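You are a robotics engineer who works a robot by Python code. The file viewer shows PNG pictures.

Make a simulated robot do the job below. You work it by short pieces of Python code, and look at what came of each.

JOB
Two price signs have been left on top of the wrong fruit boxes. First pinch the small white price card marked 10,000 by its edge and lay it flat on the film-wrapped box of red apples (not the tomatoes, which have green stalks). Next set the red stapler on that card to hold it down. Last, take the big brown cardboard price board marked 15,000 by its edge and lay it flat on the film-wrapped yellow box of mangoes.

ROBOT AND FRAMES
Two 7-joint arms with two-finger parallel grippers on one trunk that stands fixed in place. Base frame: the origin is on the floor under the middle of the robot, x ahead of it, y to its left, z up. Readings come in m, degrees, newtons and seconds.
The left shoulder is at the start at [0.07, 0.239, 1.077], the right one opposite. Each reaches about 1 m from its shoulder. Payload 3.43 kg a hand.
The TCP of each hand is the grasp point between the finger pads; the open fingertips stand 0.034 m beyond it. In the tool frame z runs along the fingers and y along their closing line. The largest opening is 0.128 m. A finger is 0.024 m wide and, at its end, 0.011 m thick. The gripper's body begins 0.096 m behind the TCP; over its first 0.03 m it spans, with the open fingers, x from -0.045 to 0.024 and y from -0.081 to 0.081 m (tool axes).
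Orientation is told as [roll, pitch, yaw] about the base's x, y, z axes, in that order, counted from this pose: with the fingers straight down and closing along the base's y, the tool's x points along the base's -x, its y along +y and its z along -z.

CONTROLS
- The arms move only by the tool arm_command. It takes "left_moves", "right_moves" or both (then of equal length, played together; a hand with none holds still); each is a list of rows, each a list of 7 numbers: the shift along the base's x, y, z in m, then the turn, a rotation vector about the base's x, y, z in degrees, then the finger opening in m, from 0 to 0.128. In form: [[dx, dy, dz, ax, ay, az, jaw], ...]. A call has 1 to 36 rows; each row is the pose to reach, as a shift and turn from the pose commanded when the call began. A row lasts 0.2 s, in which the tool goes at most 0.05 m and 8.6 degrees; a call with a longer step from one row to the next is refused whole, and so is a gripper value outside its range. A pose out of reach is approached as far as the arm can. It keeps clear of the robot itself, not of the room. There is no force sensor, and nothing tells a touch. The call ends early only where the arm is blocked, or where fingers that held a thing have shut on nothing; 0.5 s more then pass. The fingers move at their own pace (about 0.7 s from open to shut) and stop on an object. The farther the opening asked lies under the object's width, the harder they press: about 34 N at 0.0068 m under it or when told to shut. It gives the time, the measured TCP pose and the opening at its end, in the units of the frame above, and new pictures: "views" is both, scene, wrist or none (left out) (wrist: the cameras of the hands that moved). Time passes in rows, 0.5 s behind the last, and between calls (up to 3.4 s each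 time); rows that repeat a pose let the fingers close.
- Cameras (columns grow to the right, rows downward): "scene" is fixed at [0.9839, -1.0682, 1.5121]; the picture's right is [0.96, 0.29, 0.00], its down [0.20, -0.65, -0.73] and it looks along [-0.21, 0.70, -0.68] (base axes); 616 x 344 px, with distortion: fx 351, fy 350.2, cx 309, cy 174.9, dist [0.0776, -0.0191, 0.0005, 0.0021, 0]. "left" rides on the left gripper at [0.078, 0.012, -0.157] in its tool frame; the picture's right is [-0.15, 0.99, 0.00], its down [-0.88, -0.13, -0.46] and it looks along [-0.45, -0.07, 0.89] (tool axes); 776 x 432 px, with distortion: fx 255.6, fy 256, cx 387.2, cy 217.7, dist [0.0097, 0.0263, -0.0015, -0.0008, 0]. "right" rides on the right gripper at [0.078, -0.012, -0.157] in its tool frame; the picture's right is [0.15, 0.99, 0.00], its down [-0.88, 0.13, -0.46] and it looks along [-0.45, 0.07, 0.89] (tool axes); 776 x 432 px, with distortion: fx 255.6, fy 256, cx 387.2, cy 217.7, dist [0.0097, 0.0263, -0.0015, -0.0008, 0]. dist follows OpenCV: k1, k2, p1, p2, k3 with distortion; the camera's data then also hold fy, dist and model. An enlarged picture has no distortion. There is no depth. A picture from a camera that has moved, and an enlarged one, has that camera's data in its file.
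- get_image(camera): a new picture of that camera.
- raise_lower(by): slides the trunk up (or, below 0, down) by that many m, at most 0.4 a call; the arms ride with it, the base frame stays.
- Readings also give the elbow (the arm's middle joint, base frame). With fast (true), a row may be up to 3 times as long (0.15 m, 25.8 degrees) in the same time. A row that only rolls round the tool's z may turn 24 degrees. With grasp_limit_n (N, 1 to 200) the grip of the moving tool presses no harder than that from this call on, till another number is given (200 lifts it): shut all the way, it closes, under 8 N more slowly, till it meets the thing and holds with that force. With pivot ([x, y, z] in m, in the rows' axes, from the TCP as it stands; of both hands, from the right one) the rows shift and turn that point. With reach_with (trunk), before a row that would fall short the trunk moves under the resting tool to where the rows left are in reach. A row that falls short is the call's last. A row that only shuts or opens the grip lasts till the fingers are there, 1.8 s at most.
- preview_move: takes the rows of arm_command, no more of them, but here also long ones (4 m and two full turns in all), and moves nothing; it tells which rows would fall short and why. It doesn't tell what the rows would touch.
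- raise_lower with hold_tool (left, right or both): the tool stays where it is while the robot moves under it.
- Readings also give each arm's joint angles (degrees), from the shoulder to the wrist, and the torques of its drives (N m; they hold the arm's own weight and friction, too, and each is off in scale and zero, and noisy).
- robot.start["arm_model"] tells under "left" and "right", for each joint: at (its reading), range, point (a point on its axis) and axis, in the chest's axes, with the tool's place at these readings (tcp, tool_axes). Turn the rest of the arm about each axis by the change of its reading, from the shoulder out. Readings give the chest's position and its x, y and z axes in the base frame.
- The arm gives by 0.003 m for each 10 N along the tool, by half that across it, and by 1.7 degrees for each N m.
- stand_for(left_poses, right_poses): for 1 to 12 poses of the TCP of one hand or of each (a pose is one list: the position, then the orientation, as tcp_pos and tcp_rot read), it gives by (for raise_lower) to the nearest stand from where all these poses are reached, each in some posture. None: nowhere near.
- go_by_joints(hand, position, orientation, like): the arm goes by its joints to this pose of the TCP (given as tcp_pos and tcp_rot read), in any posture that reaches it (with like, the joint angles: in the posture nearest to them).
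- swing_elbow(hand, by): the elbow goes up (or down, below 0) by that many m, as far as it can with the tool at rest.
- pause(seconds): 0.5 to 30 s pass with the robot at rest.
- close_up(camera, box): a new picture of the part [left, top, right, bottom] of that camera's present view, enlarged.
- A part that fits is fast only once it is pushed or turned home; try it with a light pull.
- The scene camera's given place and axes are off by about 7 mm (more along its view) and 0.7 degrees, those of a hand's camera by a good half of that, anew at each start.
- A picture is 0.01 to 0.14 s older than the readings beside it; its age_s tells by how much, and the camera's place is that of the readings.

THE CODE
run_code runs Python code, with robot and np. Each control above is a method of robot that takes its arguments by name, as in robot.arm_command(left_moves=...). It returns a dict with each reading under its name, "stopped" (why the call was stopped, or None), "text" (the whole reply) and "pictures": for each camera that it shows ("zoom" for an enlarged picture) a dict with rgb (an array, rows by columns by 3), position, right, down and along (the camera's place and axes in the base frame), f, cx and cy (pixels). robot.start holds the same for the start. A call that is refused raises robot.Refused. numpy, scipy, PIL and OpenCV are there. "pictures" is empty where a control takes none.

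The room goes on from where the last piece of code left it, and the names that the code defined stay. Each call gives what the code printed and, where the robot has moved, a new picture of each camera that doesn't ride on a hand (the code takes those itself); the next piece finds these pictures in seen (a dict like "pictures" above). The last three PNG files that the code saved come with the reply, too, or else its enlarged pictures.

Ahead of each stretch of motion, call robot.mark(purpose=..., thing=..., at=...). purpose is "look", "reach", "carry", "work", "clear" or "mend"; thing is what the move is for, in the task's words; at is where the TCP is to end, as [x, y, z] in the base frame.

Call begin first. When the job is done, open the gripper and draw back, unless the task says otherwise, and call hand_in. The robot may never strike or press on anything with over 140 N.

Request:
begin()

```text
The code runs in /workdir/runs/start0.
time: 0.0
left_tcp_pos: [0.5986, -0.0699, 1.0841]
left_tcp_rot: [0.1, 0.1, 0.1]
left_opening: 0.1282
left_joint angles: [106.1, 2.7, -74.9, 73.3, -78.5, 109.2, -105.3]
left_joint torques: [35.18, 2.94, 10.18, -4.41, 0.12, -0.53, -0.2]
left_elbow: [0.478, 0.2275, 1.2029]
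right_tcp_pos: [0.3778, -0.4596, 1.0202]
right_tcp_rot: [0.0, 0.0, 0.1]
right_opening: 0.128
right_joint angles: [100.0, 82.6, -67.1, 125.7, 111.5, -115.3, 48.1]
right_joint torques: [8.44, -5.61, 10.62, -2.62, 0.02, -0.07, 0.04]
right_elbow: [0.1525, -0.6617, 1.1045]
trunk travel left (down, up): [-0.557, 0.383]
chest position: [0.0035, -0.0022, 1.0767]
chest axes: [[1.0, -0.0002, -0.0035], [0.0002, 1.0, 0.0022], [0.0035, -0.0022, 1.0]]
at 0 s; pictures: scene
```

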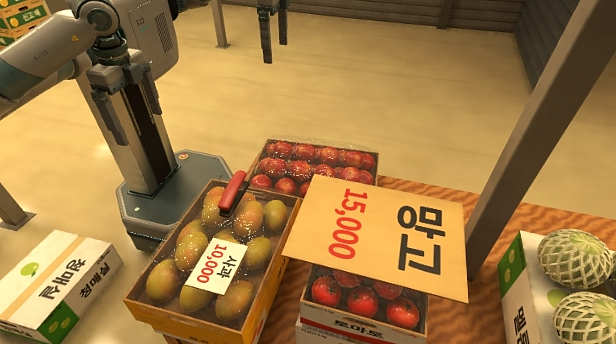

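```python
from PIL import Image
import json
print(robot.start.keys())
print(robot.start['text'])
def save(p,name,scale=1):
    im=Image.fromarray(np.asarray(p['rgb']).astype(np.uint8))
    if scale!=1: im=im.resize((int(im.width*scale),int(im.height*scale)),Image.LANCZOS)
    im.save(name)
r=robot.get_image(camera='scene'); S0=r['pictures']['scene']; print({k:v for k,v in S0.items() if k!='rgb'})
r=robot.get_image(camera='left'); L0=r['pictures']['left']; print({k:v for k,v in L0.items() if k!='rgb'})
r=robot.get_image(camera='right'); R0=r['pictures']['right']; print({k:v for k,v in R0.items() if k!='rgb'})
save(S0,'s0.png',2);save(L0,'l0.png',2);save(R0,'r0.png',2)
print(robot.start['arm_model'])
```

```text
dict_keys(['stopped', 'text', 'time', 'left_tcp_pos', 'left_tcp_rot', 'left_opening', 'left_joint angles', 'left_joint torques', 'left_elbow', 'right_tcp_pos', 'right_tcp_rot', 'right_opening', 'right_joint angles', 'right_joint torques', 'right_elbow', 'trunk travel left (down, up)', 'chest position', 'chest axes', 'pictures', 'arm_model'])
time: 0.0
left_tcp_pos: [0.5986, -0.0699, 1.0841]
left_tcp_rot: [0.1, 0.1, 0.1]
left_opening: 0.1282
left_joint angles: [106.1, 2.7, -74.9, 73.3, -78.5, 109.2, -105.3]
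left_joint torques: [35.18, 2.94, 10.18, -4.41, 0.12, -0.53, -0.2]
left_elbow: [0.478, 0.2275, 1.2029]
right_tcp_pos: [0.3778, -0.4596, 1.0202]
right_tcp_rot: [0.0, 0.0, 0.1]
right_opening: 0.128
right_joint angles: [100.0, 82.6, -67.1, 125.7, 111.5, -115.3, 48.1]
right_joint torques: [8.44, -5.61, 10.62, -2.62, 0.02, -0.07, 0.04]
right_elbow: [0.1525, -0.6617, 1.1045]
trunk travel left (down, up): [-0.557, 0.383]
chest position: [0.0035, -0.0022, 1.0767]
chest axes: [[1.0, -0.0002, -0.0035], [0.0002, 1.0, 0.0022], [0.0035, -0.0022, 1.0]]
{'position': array([ 0.9839, -1.0682,  1.5121]), 'right': array([0.9574, 0.2886, 0.    ]), 'down': array([ 0.1964, -0.6514, -0.7329]), 'along': array([-0.2115,  0.7017, -0.6804]), 'f': 351.0, 'cx': 309.0, 'cy': 174.9, 'fy': 350.2, 'dist': array([ 0.0776, -0.0191,  0.0005,  0.0021,  0.    ]), 'model': 'radial', 'age_s': 0.068}
{'position': array([ 0.5205, -0.061 ,  1.2393]), 'right': array([1.469e-01, 9.892e-01, 1.000e-04]), 'down': array([ 0.8811, -0.1309,  0.4544]), 'along': array([ 0.4495, -0.0667, -0.8908]), 'f': 255.6, 'cx': 387.2, 'cy': 217.7, 'fy': 256.0, 'dist': array([ 0.0097,  0.0263, -0.0015, -0.0008,  0.    ]), 'model': 'radial', 'age_s': 0.045}
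{'position': array([ 0.2995, -0.4701,  1.1774]), 'right': array([-1.48e-01,  9.89e-01,  5.00e-04]), 'down': array([0.881 , 0.1316, 0.4544]), 'along': array([ 0.4493,  0.0677, -0.8908]), 'f': 255.6, 'cx': 387.2, 'cy': 217.7, 'fy': 256.0, 'dist': array([ 0.0097,  0.0263, -0.0015, -0.0008,  0.    ]), 'model': 'radial', 'age_s': 0.033}
{'left': {'at': [106.15, 2.65, -74.95, 73.25, -78.48, 109.23, -105.31], 'range': [[-66.0, 170.0], [-23.0, 147.0], [-147.0, 147.0], [2.0, 144.0], [-164.0, 164.0], [-115.0, 115.0], [-172.0, 172.0]], 'point': [[0.0662, 0.1656, 0.0002], [0.0662, 0.2418, 0.0001], [0.1894, 0.2478, 0.0362], [0.4759, 0.2304, 0.1291], [0.5328, 0.143, 0.1713], [0.5894, -0.0653, 0.2477], [0.5897, -0.0654, 0.1927]], 'axis': [[0.0, -1.0, 0.0022], [-0.2815, 0.0021, 0.9596], [-0.9585, -0.0469, -0.2811], [0.2833, -0.2614, -0.9227], [-0.2473, 0.9097, -0.3337], [0.9645, 0.264, 0.0049], [-0.0059, 0.0032, 1.0]], 'slides': [False, False, False, False, False, False, False], 'tcp': [0.5908, -0.066, 0.0117], 'tool_axes': [[-1.0, 0.0001, -0.0059], [0.0001, 1.0, -0.0032], [0.0059, -0.0032, -1.0]]}, 'right': {'at': [100.03, 82.6, -67.1, 125.66, 111.51, -115.29, 48.12], 'range': [[-66.0, 170.0], [-23.0, 147.0], [-147.0, 147.0], [2.0, 144.0], [-164.0, 164.0], [-115.0, 115.0], [-172.0, 172.0]], 'point': [[0.0662, -0.161, 0.0009], [0.0662, -0.2371, 0.0011], [0.0825, -0.3645, 0.0043], [0.1476, -0.658, 0.0296], [0.2314, -0.6093, 0.0867], [0.3688, -0.4547, 0.1847], [0.3692, -0.4549, 0.1297]], 'axis': [[0.0, -1.0, 0.0022], [0.1776, -0.0021, -0.9841], [0.1267, -0.9916, 0.025], [-0.5433, -0.0483, 0.8382], [0.6005, 0.6754, 0.4281], [0.7451, -0.6669, 0.0071], [0.006, -0.004, -1.0]], 'slides': [False, False, False, False, False, False, False], 'tcp': [0.3703, -0.4556, -0.0513], 'tool_axes': [[-1.0,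 -0.0008, -0.006], [-0.0008, 1.0, -0.004], [0.006, -0.004, -1.0]]}}
at 0 s; pictures: s0.png, l0.png, r0.png
```

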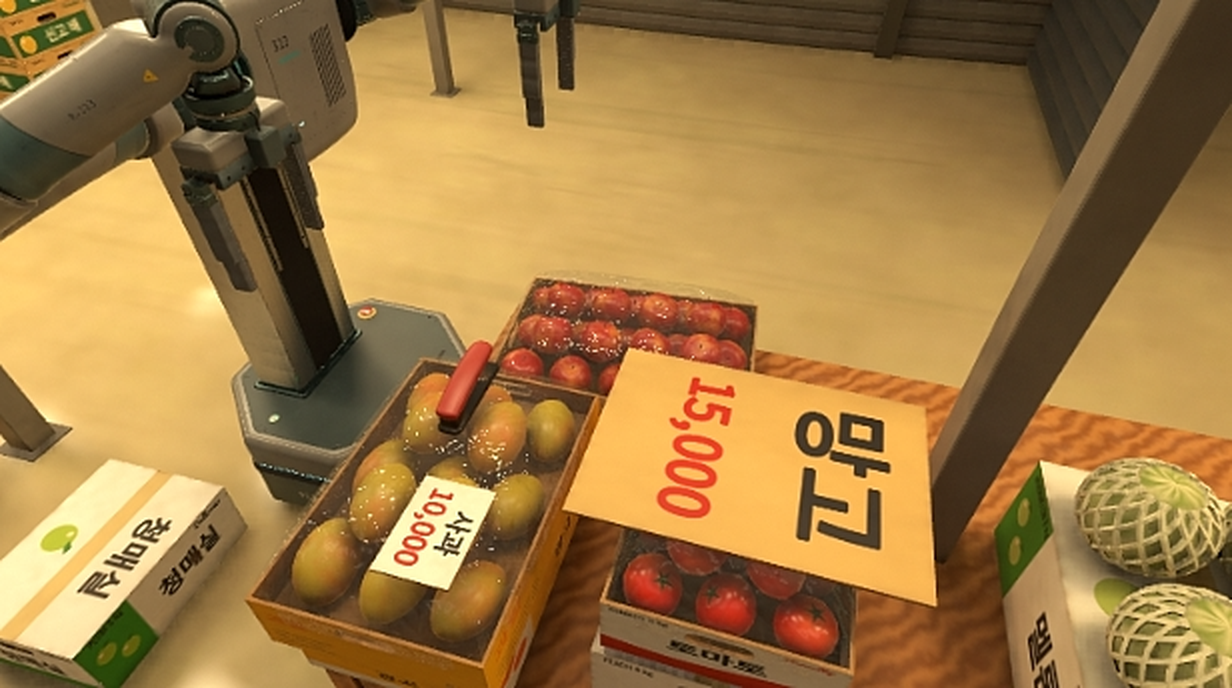

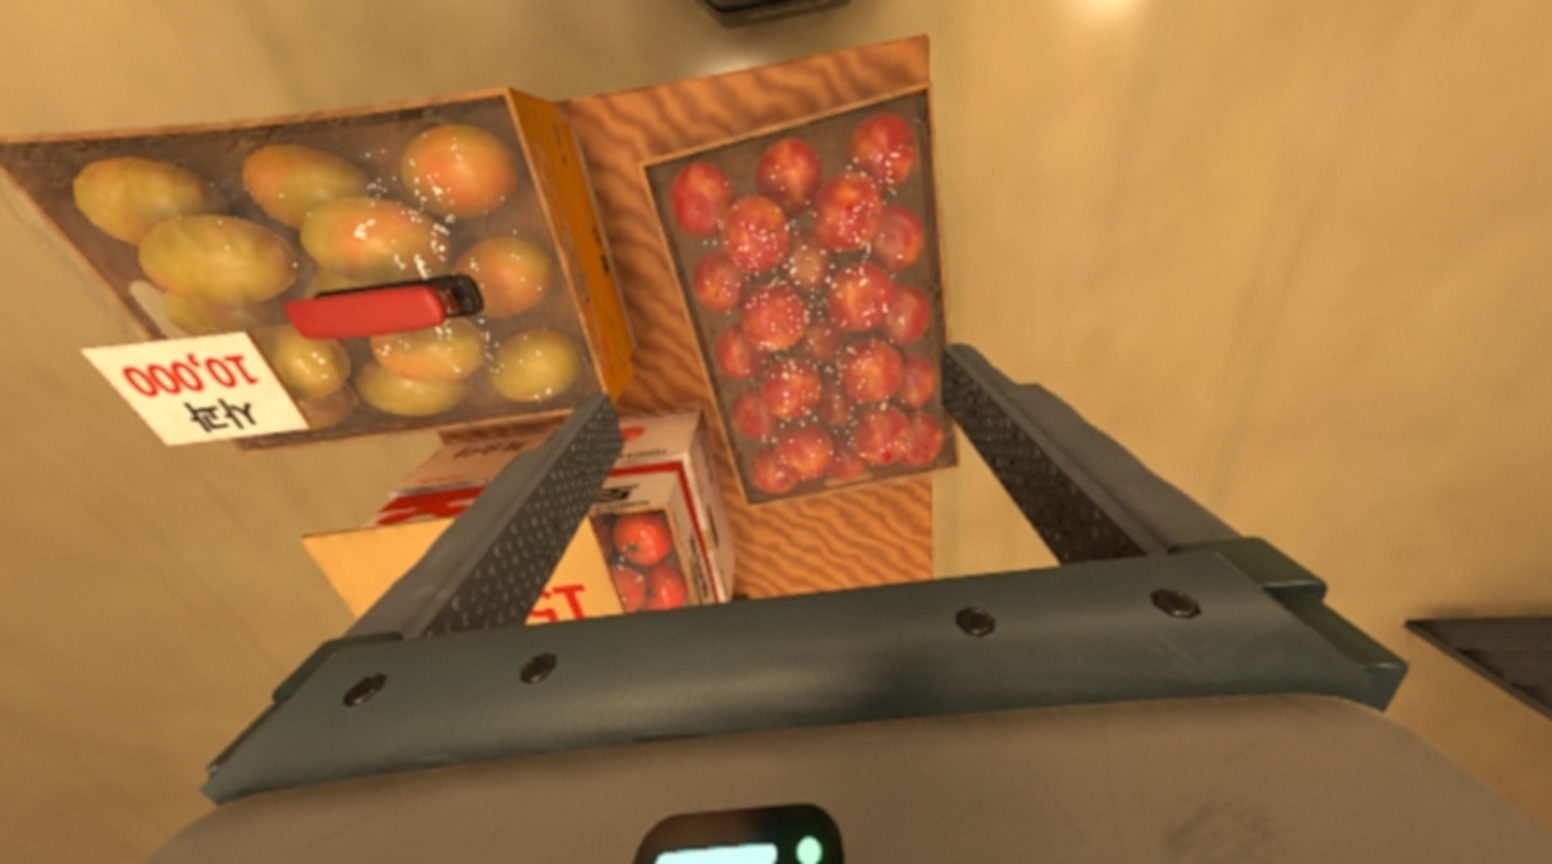

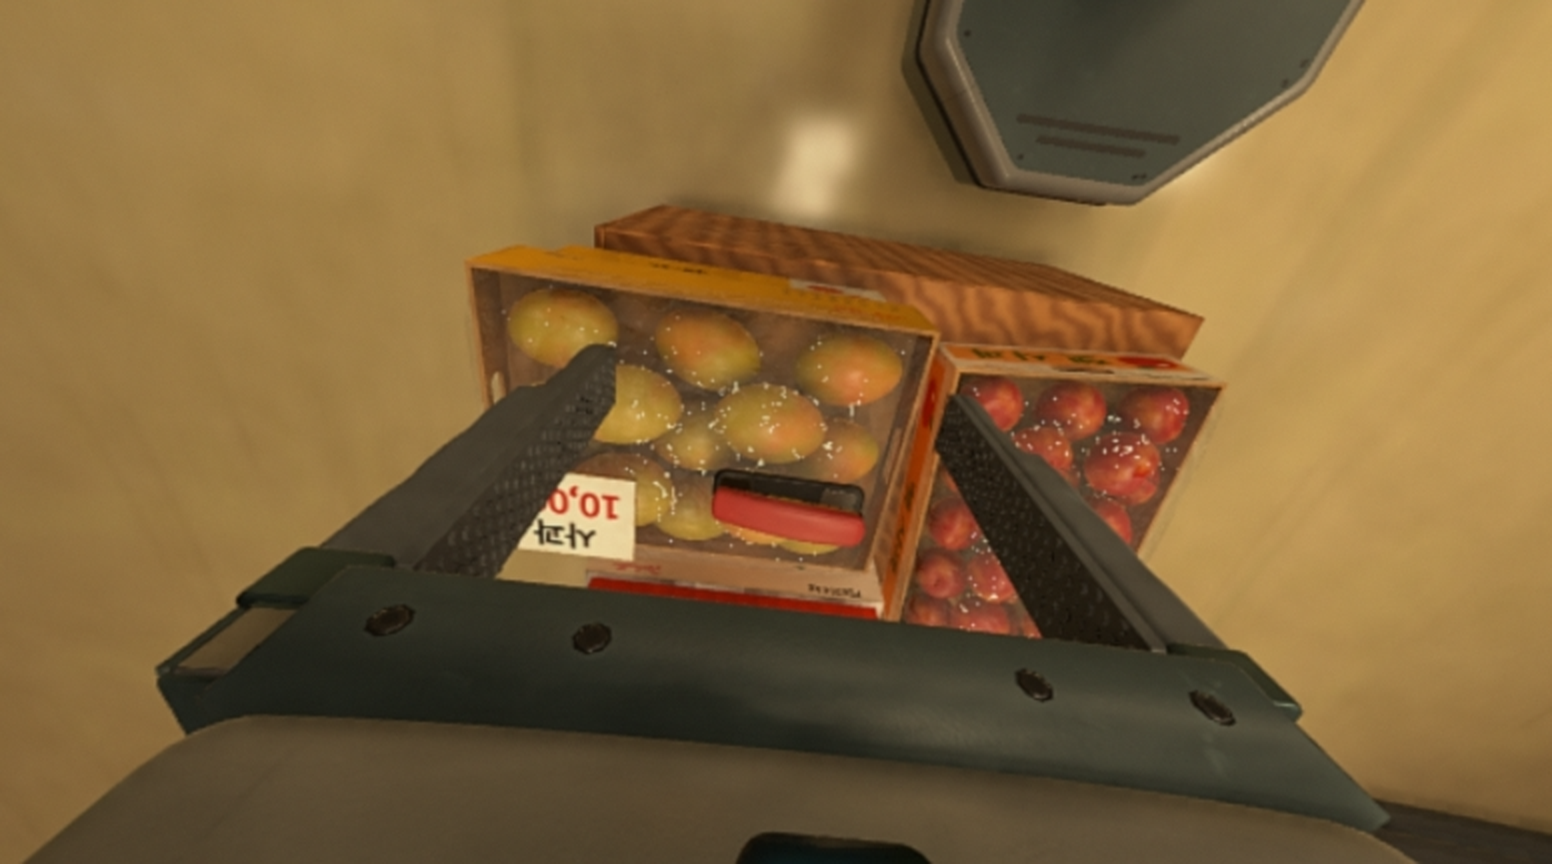

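```python
def zoom(cam,box,name=None):
    r=robot.close_up(camera=cam,box=box); p=r['pictures']['zoom']
    if name: save(p,name)
    return p
Zs=zoom('scene',[150,160,330,310],'zs.png')
Zl=zoom('left',[30,110,260,240],'zl.png')
Zr=zoom('right',[240,200,460,320],'zr.png')
for z in (Zs,Zl,Zr): print(z['rgb'].shape,{k:v for k,v in z.items() if k!='rgb'})
```

```text
(346, 616, 3) {'position': array([ 0.9839, -1.0682,  1.5121]), 'right': array([0.9574, 0.2886, 0.    ]), 'down': array([ 0.1964, -0.6514, -0.7329]), 'along': array([-0.2115,  0.7017, -0.6804]), 'f': 817.6, 'cx': 466.5, 'cy': 34.7, 'age_s': 0.068}
(436, 776, 3) {'position': array([ 0.5205, -0.061 ,  1.2393]), 'right': array([1.469e-01, 9.892e-01, 1.000e-04]), 'down': array([ 0.8811, -0.1309,  0.4544]), 'along': array([ 0.4495, -0.0667, -0.8908]), 'f': 866.9, 'cx': 1156.8, 'cy': 360.4, 'age_s': 0.045}
(436, 776, 3) {'position': array([ 0.2995, -0.4701,  1.1774]), 'right': array([-1.48e-01,  9.89e-01,  5.00e-04]), 'down': array([0.881 , 0.1316, 0.4544]), 'along': array([ 0.4493,  0.0677, -0.8908]), 'f': 906.3, 'cx': 517.9, 'cy': 68.4, 'age_s': 0.033}
at 0 s; pictures: zs.png, zl.png, zr.png
```

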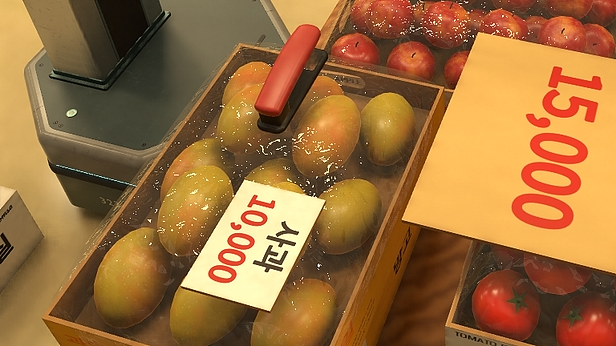

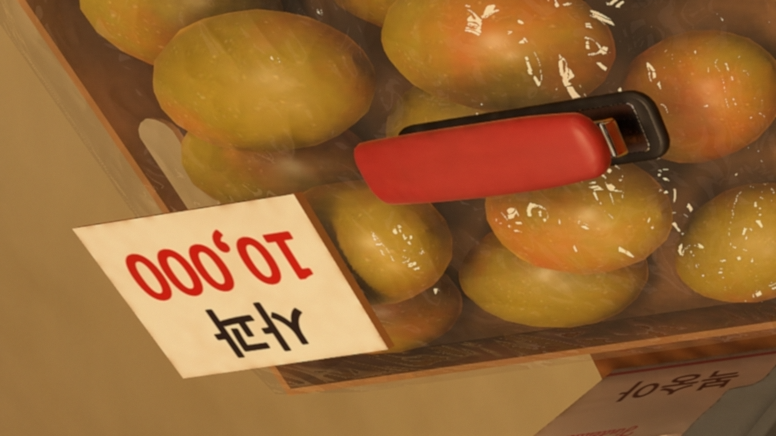

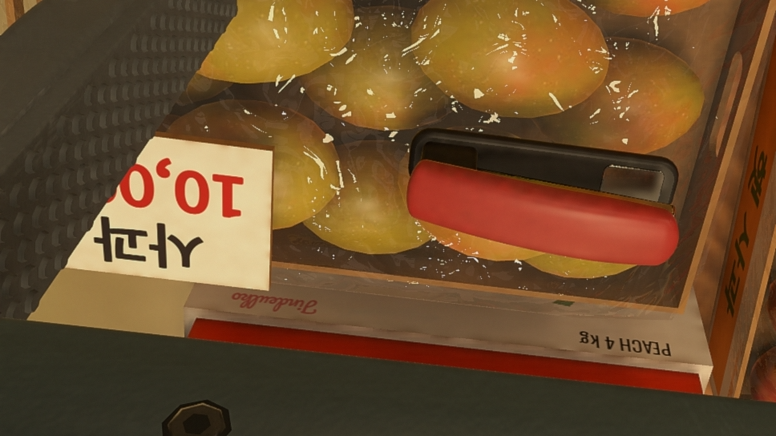

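```python
import cv2
from scipy.spatial.transform import Rotation as Rot
def ray(p,uv):
    u,v=uv
    f=p['f']; fy=p.get('fy',f)
    if p.get('dist') is not None:
        K=np.array([[f,0,p['cx']],[0,fy,p['cy']],[0,0,1.]])
        x,y=cv2.undistortPointsIter(np.array([[[u,v]]],float),K,np.array(p['dist'],float),None,None,(3,100,1e-9))[0,0]
    else: x,y=(u-p['cx'])/f,(v-p['cy'])/fy
    d=x*np.array(p['right'])+y*np.array(p['down'])+np.array(p['along'])
    return np.array(p['position'],float),d/np.linalg.norm(d)
def tri(*obs):
    A=np.zeros((3,3));b=np.zeros(3);rs=[]
    for p,uv in obs:
        o,d=ray(p,uv);M=np.eye(3)-np.outer(d,d);A+=M;b+=M@o;rs.append((o,M))
    X=np.linalg.solve(A,b)
    return X,[round(float(np.linalg.norm(M@(X-o))),4) for o,M in rs]
def atz(p,uv,z):
    o,d=ray(p,uv);return o+d*(z-o[2])/d[2]
def proj(p,X):
    X=np.array(X,float)-np.array(p['position']);c=np.array([X@p['right'],X@p['down'],X@p['along']])
    f=p['f']; fy=p.get('fy',f)
    K=np.array([[f,0,p['cx']],[0,fy,p['cy']],[0,0,1.]])
    d=np.array(p['dist'],float) if p.get('dist') is not None else np.zeros(5)
    return cv2.projectPoints(c.reshape(1,1,3),np.zeros(3),np.zeros(3),K,d)[0][0,0]
np.set_printoptions(precision=4,suppress=True)
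Cs=zoom('scene',[172,232,262,300]);save(Cs,'cs.png',2)
Cl=zoom('left',[30,155,170,235]);save(Cl,'cl.png',2)
Cr=zoom('right',[235,222,365,295]);save(Cr,'cr.png',2)
```

```text
at 0 s; pictures: cs.png, cl.png, cr.png
```

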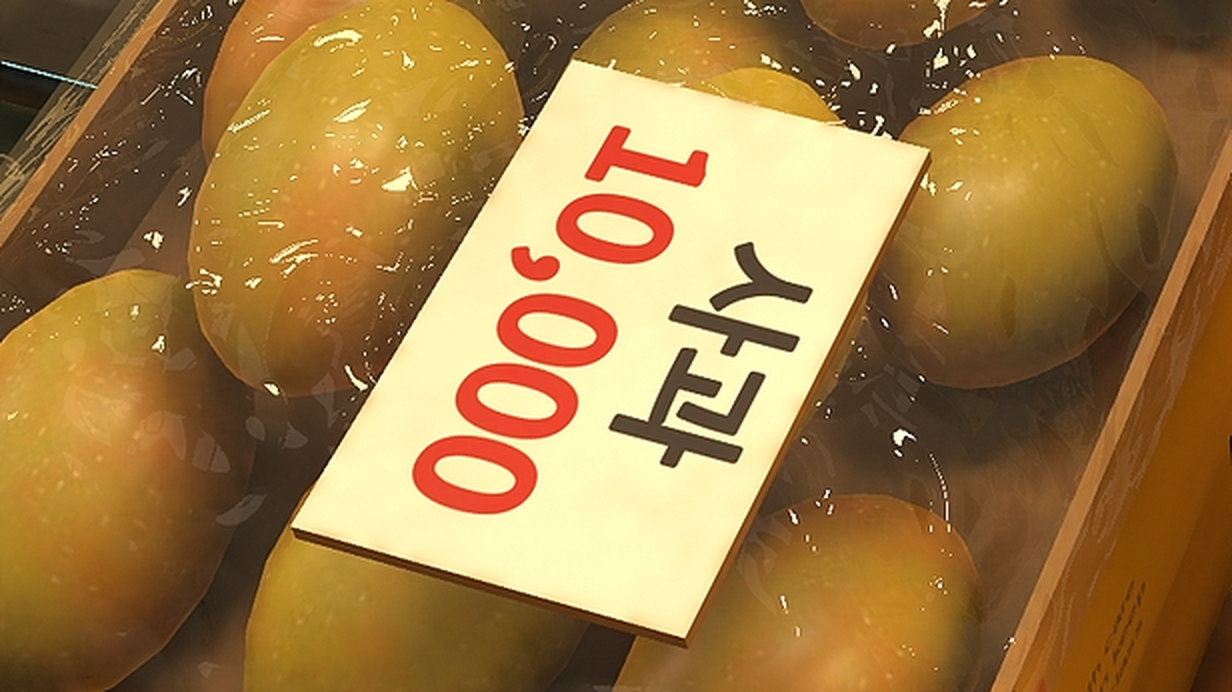

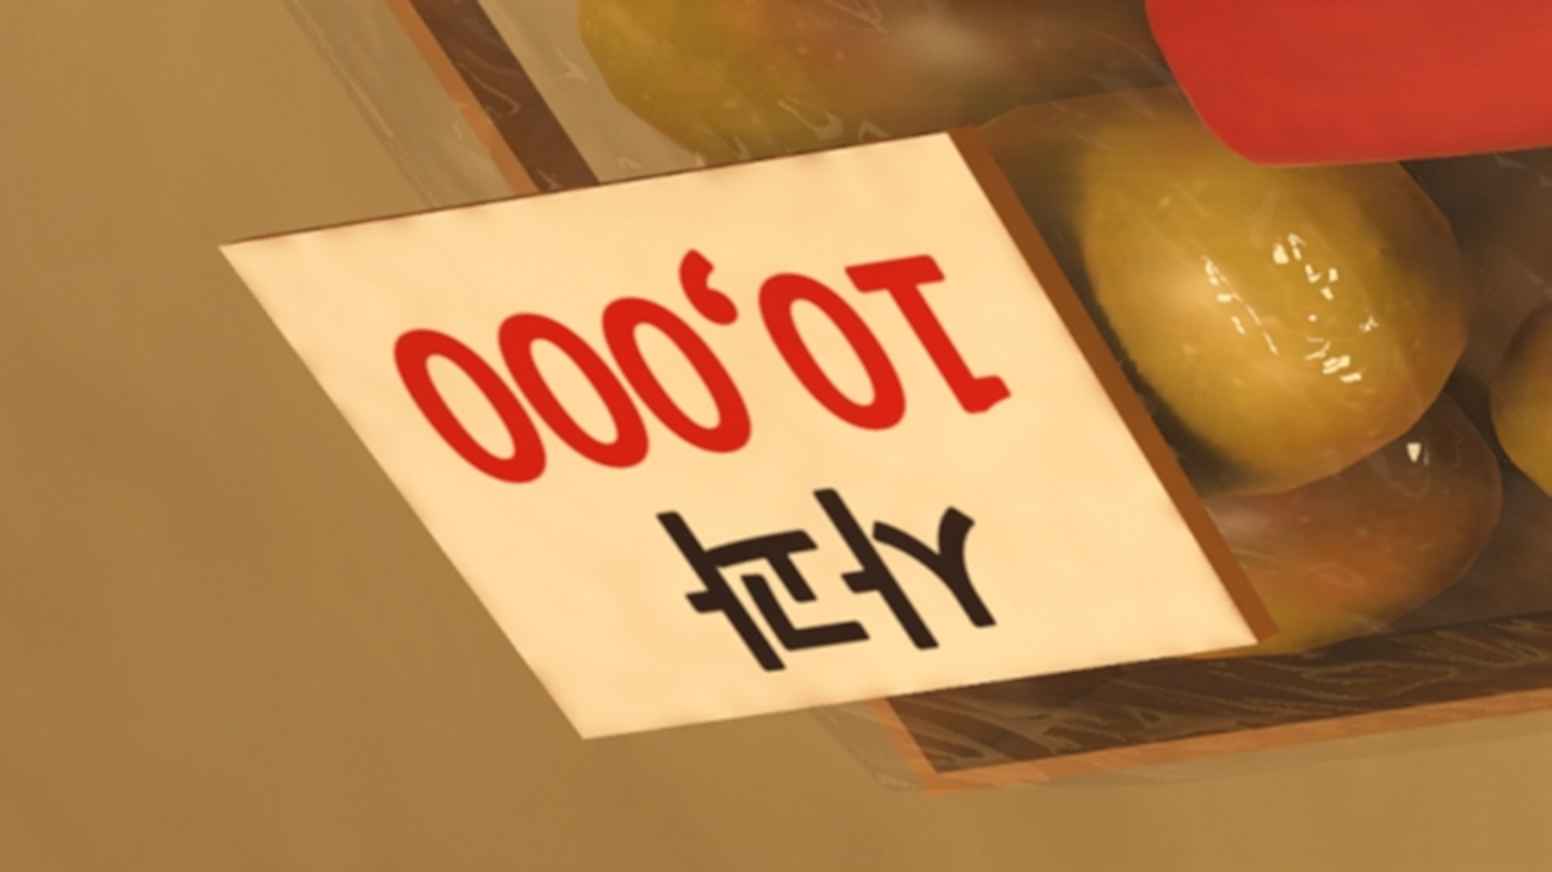

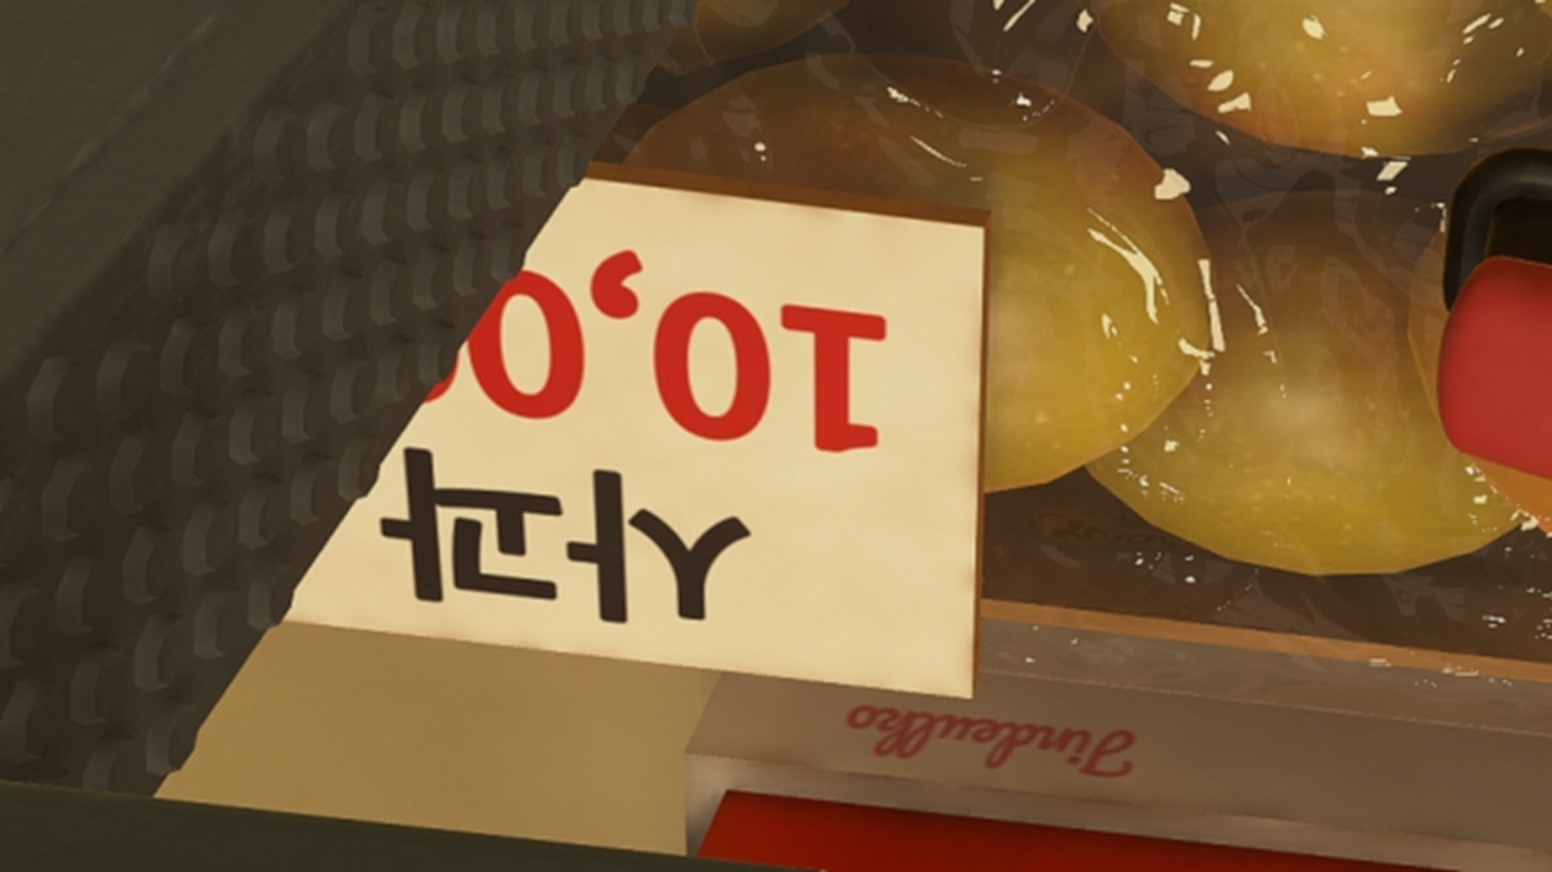

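```python
h=lambda u,v:(u/2-.25,v/2-.25)
card={}
card['A']=tri((Cs,h(573,59)),(Cl,h(946,132)),(Cr,h(984,227)))
card['B']=tri((Cs,h(930,151)),(Cl,h(1258,642)),(Cr,h(972,697)))
card['C']=tri((Cs,h(686,638)),(Cl,h(583,739)))
card['D']=tri((Cs,h(292,527)),(Cl,h(219,246)))
for k,v in card.items(): print(k,v)
print('LR only',tri((Cl,h(946,132)),(Cr,h(984,227))),tri((Cl,h(1258,642)),(Cr,h(972,697))))
print('bottom A',tri((Cl,h(974,126)),(Cr,h(990,211))))
print('mango box')
print(tri((S0,h(418,358)),(L0,h(509,89)),(R0,h(938,331))))
print(tri((S0,h(604,396)),(L0,h(612,402)),(R0,h(870,570))))
print(tri((S0,h(484,666)),(L0,h(240,452))))
print(tri((S0,h(247,598)),(R0,h(467,262))))
print('apple box')
print(tri((S0,h(535,278)),(L0,h(930,84)),(R0,h(1226,384))))
print(tri((S0,h(758,306)),(L0,h(957,465))))
print(tri((L0,h(641,163)),(R0,h(955,366))))
print('board')
print(tri((S0,h(563,510)),(L0,h(303,538))))
save(zoom('scene',[230,120,400,215]),'a.png',2)
Bs=zoom('scene',[265,160,500,320]);save(Bs,'b.png',2)
Al=zoom('left',[300,20,500,270]);save(Al,'c.png',2)
```

```text
A (array([ 0.582 , -0.5766,  0.7476]), [0.0159, 0.0057, 0.0126])
B (array([ 0.6824, -0.5757,  0.7479]), [0.0156, 0.006, 0.0121])
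C (array([ 0.6827, -0.726 ,  0.7467]), [0.0081, 0.0081])
D (array([ 0.5813, -0.7276,  0.7456]), [0.0081, 0.0081])
LR only (array([ 0.5844, -0.5648,  0.7568]), [0.0027, 0.0027]) (array([ 0.6832, -0.5643,  0.7571]), [0.0029, 0.0029])
bottom A (array([ 0.5848, -0.5651,  0.7512]), [0.0028, 0.0028])
mango box
(array([ 0.4082, -0.2986,  0.6664]), [0.0232, 0.0128, 0.0139])
(array([ 0.7314, -0.2914,  0.6624]), [0.0117, 0.0052, 0.0115])
(array([ 0.7318, -0.764 ,  0.6644]), [0.0057, 0.0057])
(array([ 0.4115, -0.7607,  0.6601]), [0.013, 0.013])
apple box
(array([0.45  , 0.1127, 0.5611]), [0.0227, 0.014, 0.0124])
(array([0.9404, 0.1484, 0.5601]), [0.0132, 0.0132])
(array([ 0.4842, -0.2126,  0.5562]), [0.0043, 0.0043])
board
(array([ 0.7857, -0.6121,  0.7913]), [0.0091, 0.0091])
at 0 s; pictures: a.png, b.png, c.png
```

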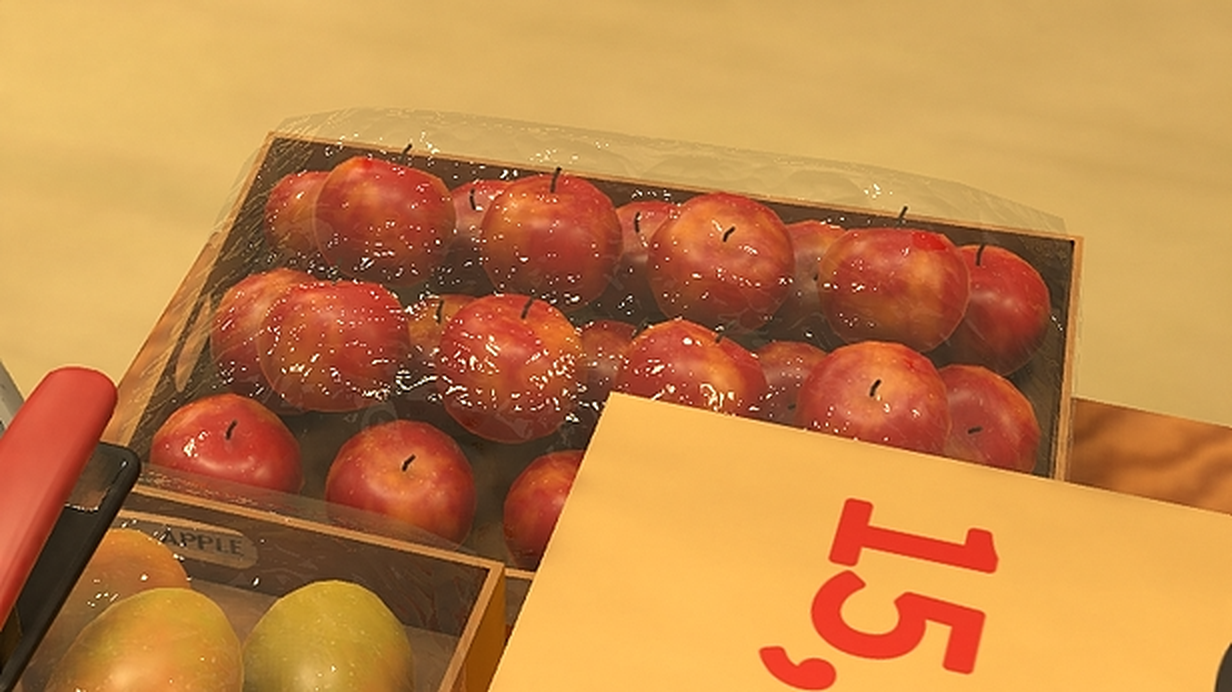

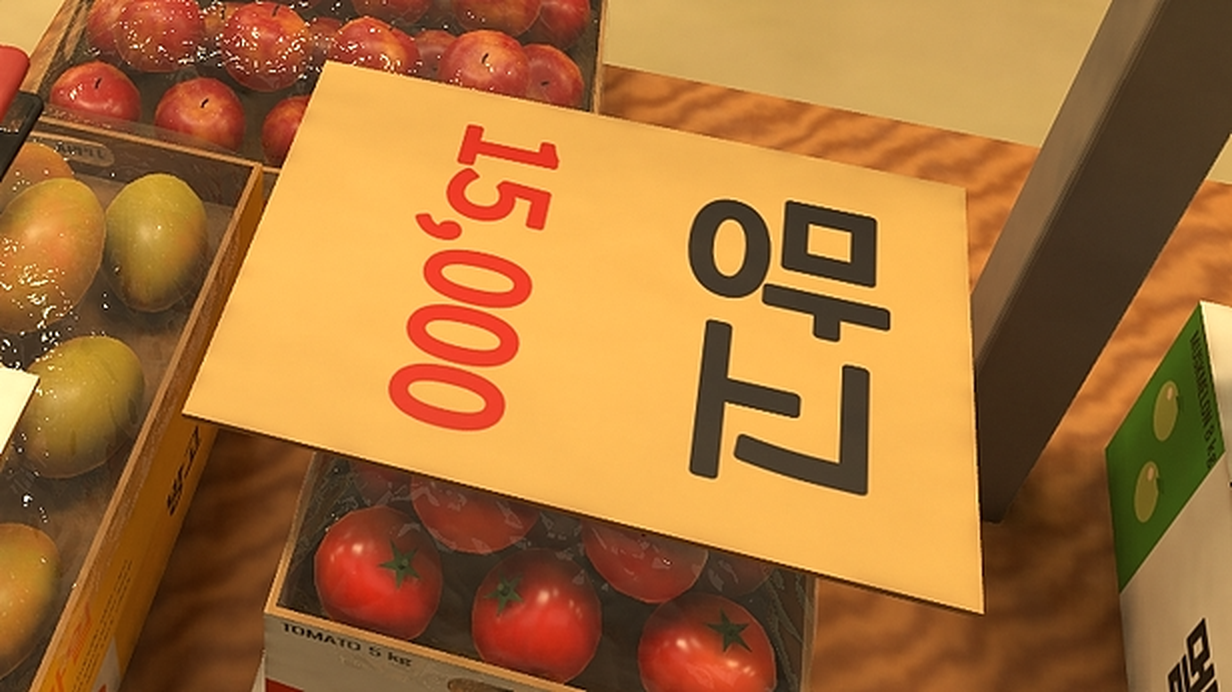

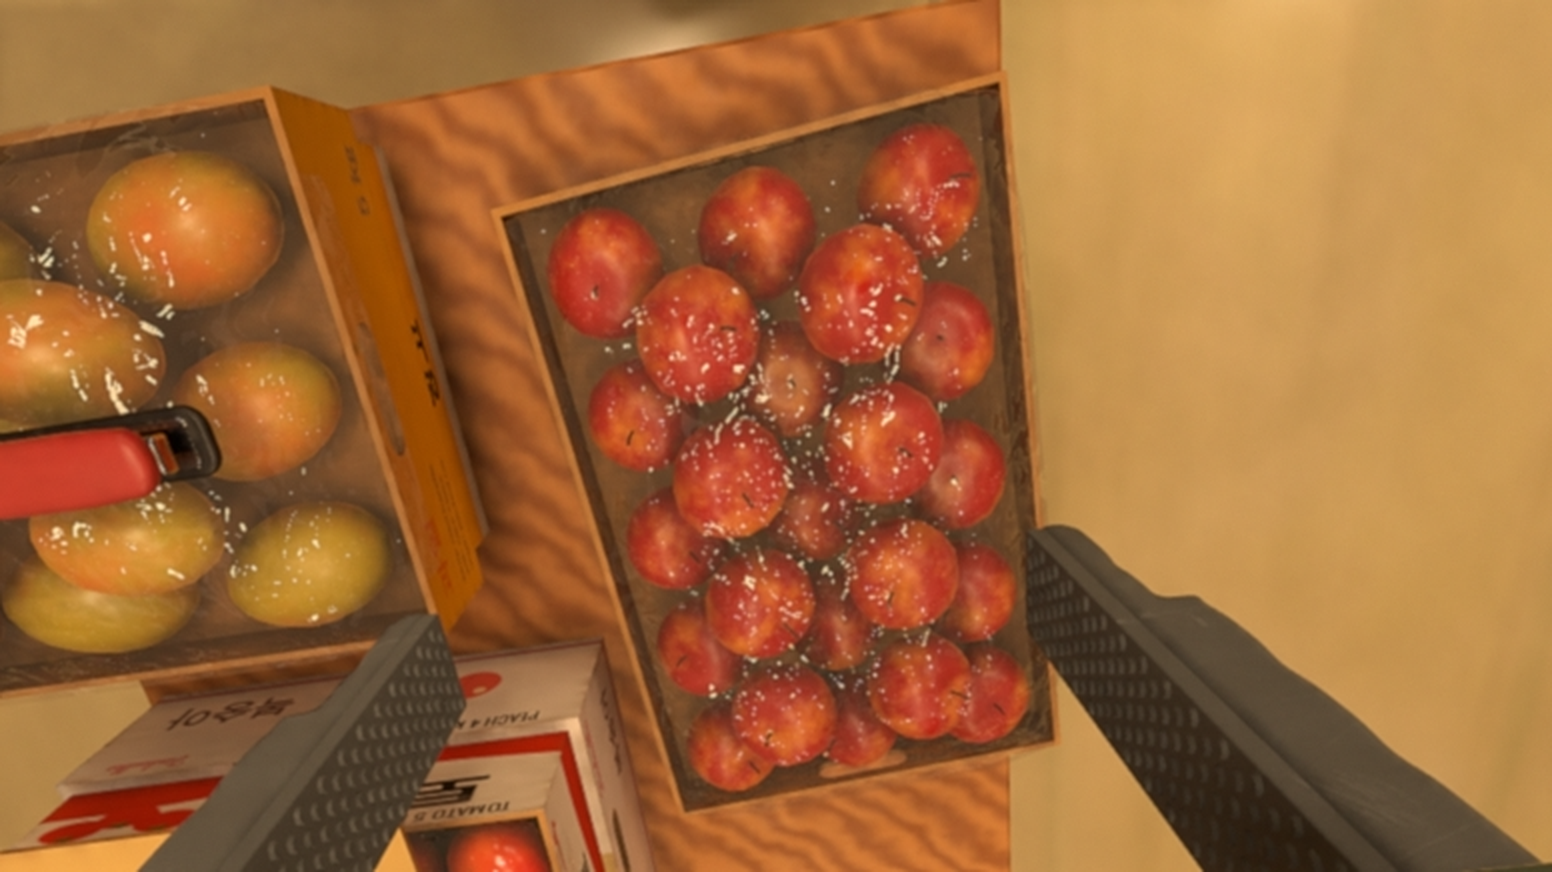

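```python
Fs1=zoom('scene',[220,0,330,70]);save(Fs1,'a.png',2)
Fs2=zoom('scene',[60,50,200,155]);save(Fs2,'b.png',2)
Fr=zoom('right',[260,140,520,260]);save(Fr,'c.png',2)
def R_of(rot):
    return Rot.from_euler('xyz',rot,degrees=True).as_matrix()@np.diag([-1.,1,-1])
st=robot.start
for side,P in (('left',Fs1),('right',Fs2),('right',Fr)):
    Rm=R_of(st[side+'_tcp_rot']);t=np.array(st[side+'_tcp_pos'])
    for x in(-.012,.012):
        for y in (-.075,-.064,.064,.075):
            print(side,x,y,proj(P,t+Rm@[x,y,.034])*2+.5)
```

```text
left -0.012 -0.075 [647.875  599.9607]
left -0.012 -0.064 [660.8794 584.0144]
left -0.012 0.064 [799.2574 414.3327]
left -0.012 0.075 [810.1388 400.9898]
left 0.012 -0.075 [571.0814 589.4133]
left 0.012 -0.064 [584.5856 573.6201]
left 0.012 0.064 [728.3407 405.4981]
left 0.012 0.075 [739.6494 392.2725]
right -0.012 -0.075 [651.1309 607.8257]
right -0.012 -0.064 [669.7428 590.374 ]
right -0.012 0.064 [864.1979 408.0409]
right -0.012 0.075 [879.2158 393.9591]
right 0.012 -0.075 [595.4384 596.3822]
right 0.012 -0.064 [614.4364 579.1332]
right 0.012 0.064 [813.0441 398.8097]
right 0.012 0.075 [828.3917 384.875 ]
right -0.012 -0.075 [186.262  425.3392]
right -0.012 -0.064 [268.6744 436.3202]
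right -0.012 0.064 [1186.338   558.5935]
right -0.012 0.075 [1261.8136  568.6501]
right 0.012 -0.075 [182.1741 253.5143]
right 0.012 -0.064 [269.1247 265.7414]
right 0.012 0.064 [1235.0282  401.5683]
right 0.012 0.075 [1314.2846  412.7135]
at 0 s; pictures: a.png, b.png, c.png
```

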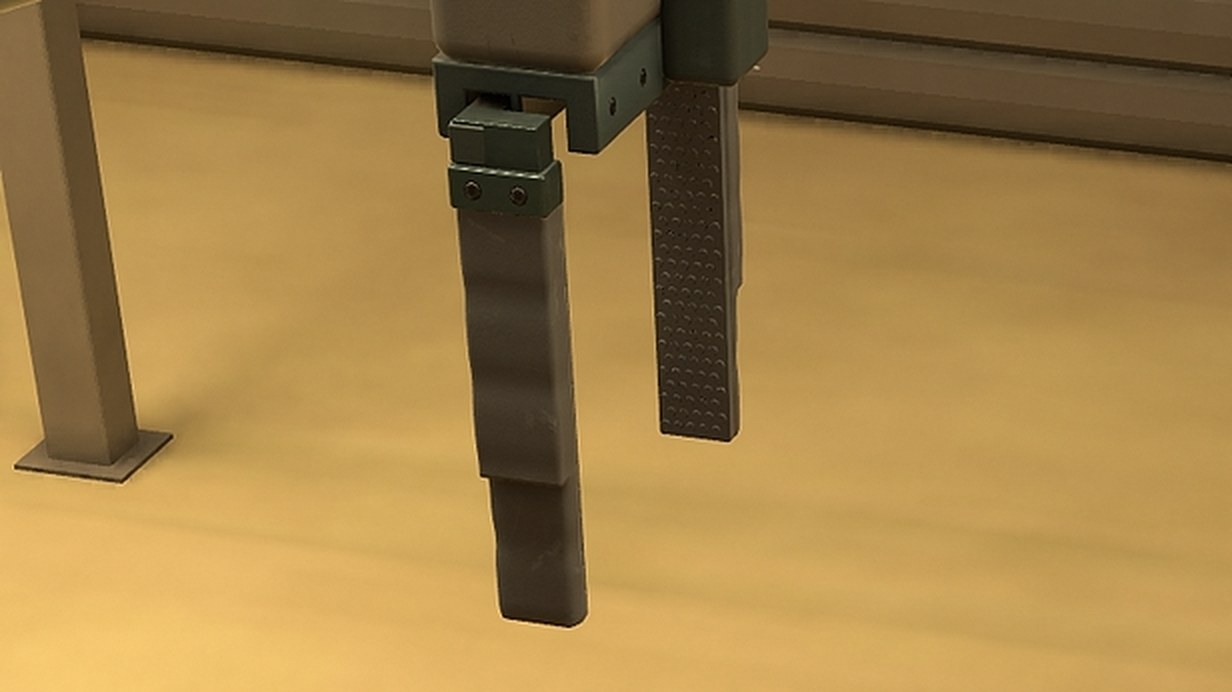

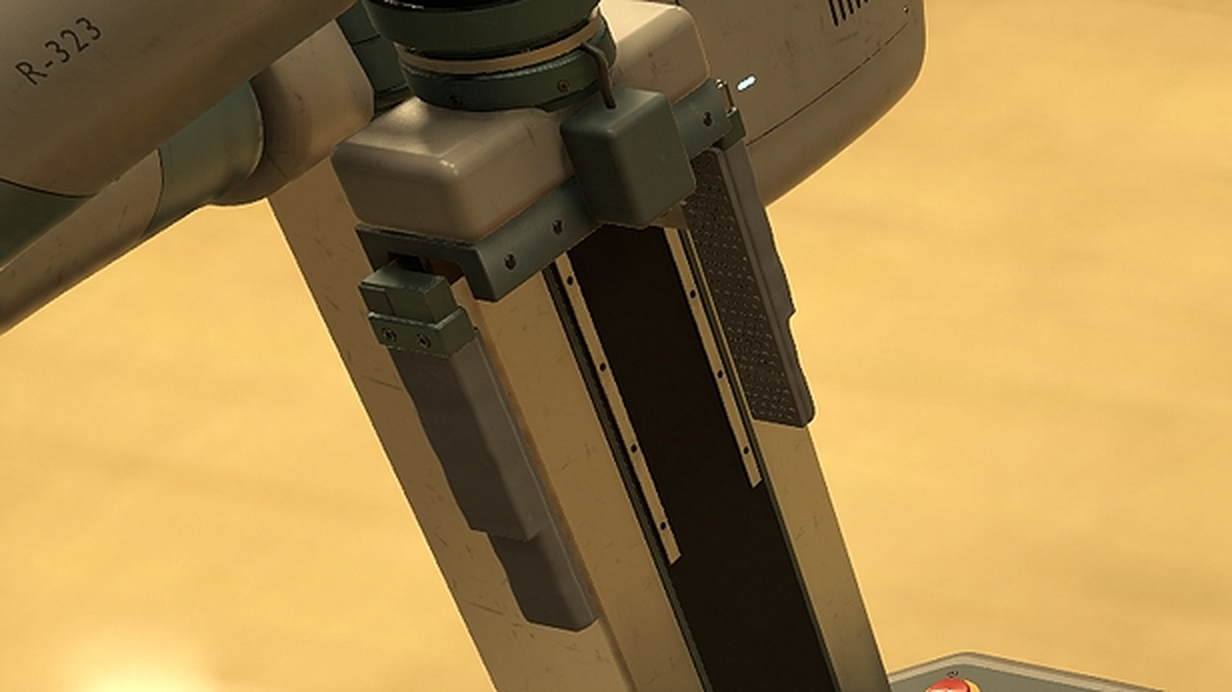

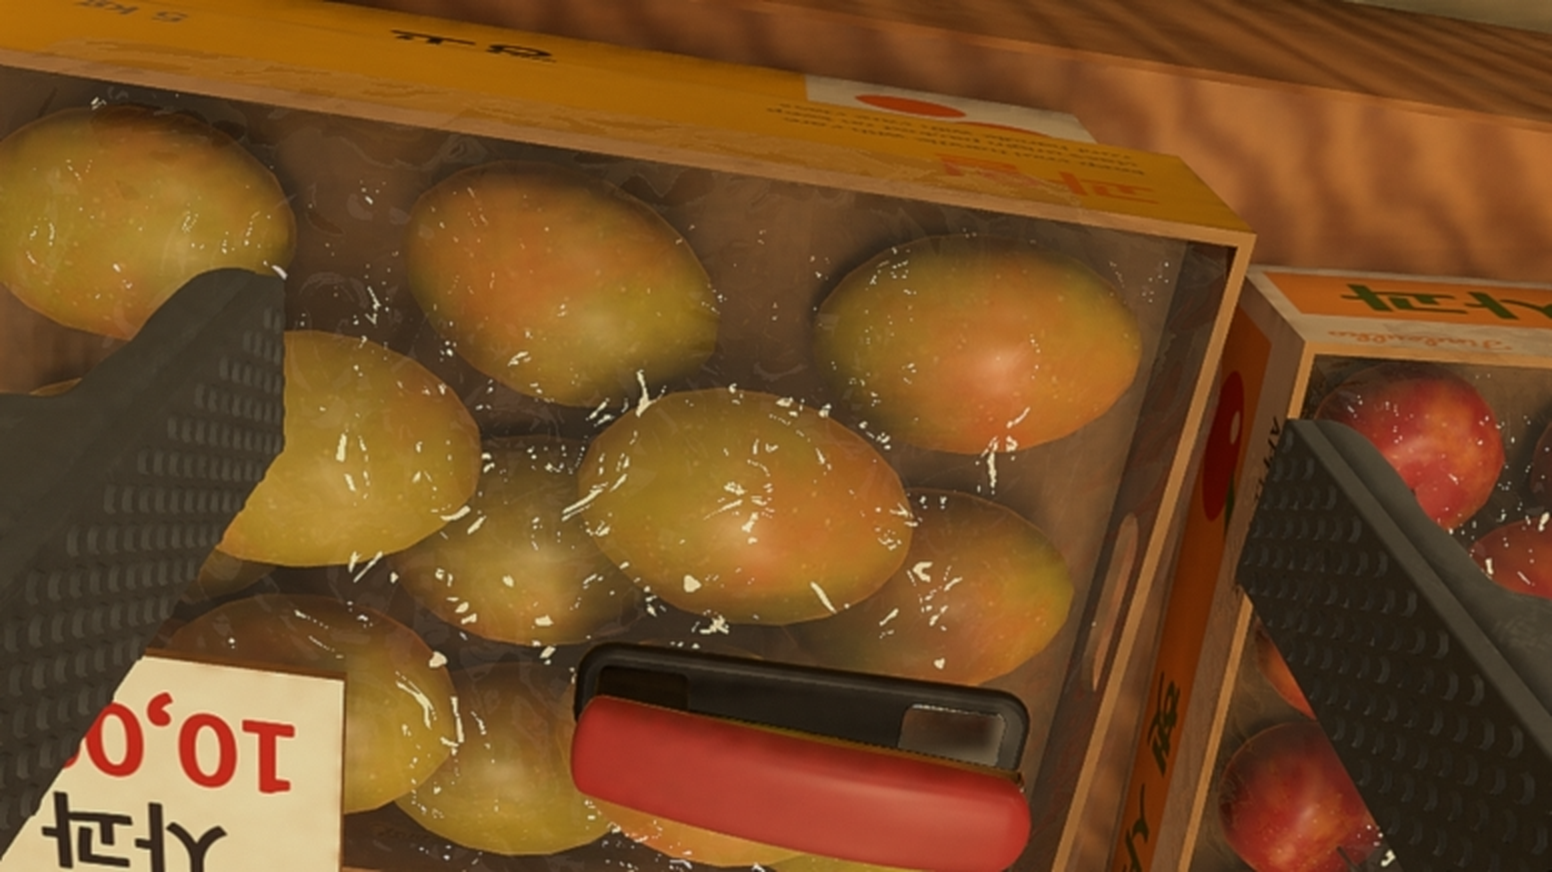

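```python
As=zoom('scene',[230,120,400,215])
Bl=zoom('left',[140,200,380,320]);save(Bl,'a.png',2)
Ms=zoom('scene',[110,250,290,344]);save(Ms,'b.png',2)
Ar=zoom('right',[450,150,640,270]);save(Ar,'c.png',2)
```

```text
at 0 s; pictures: a.png, b.png, c.png
```

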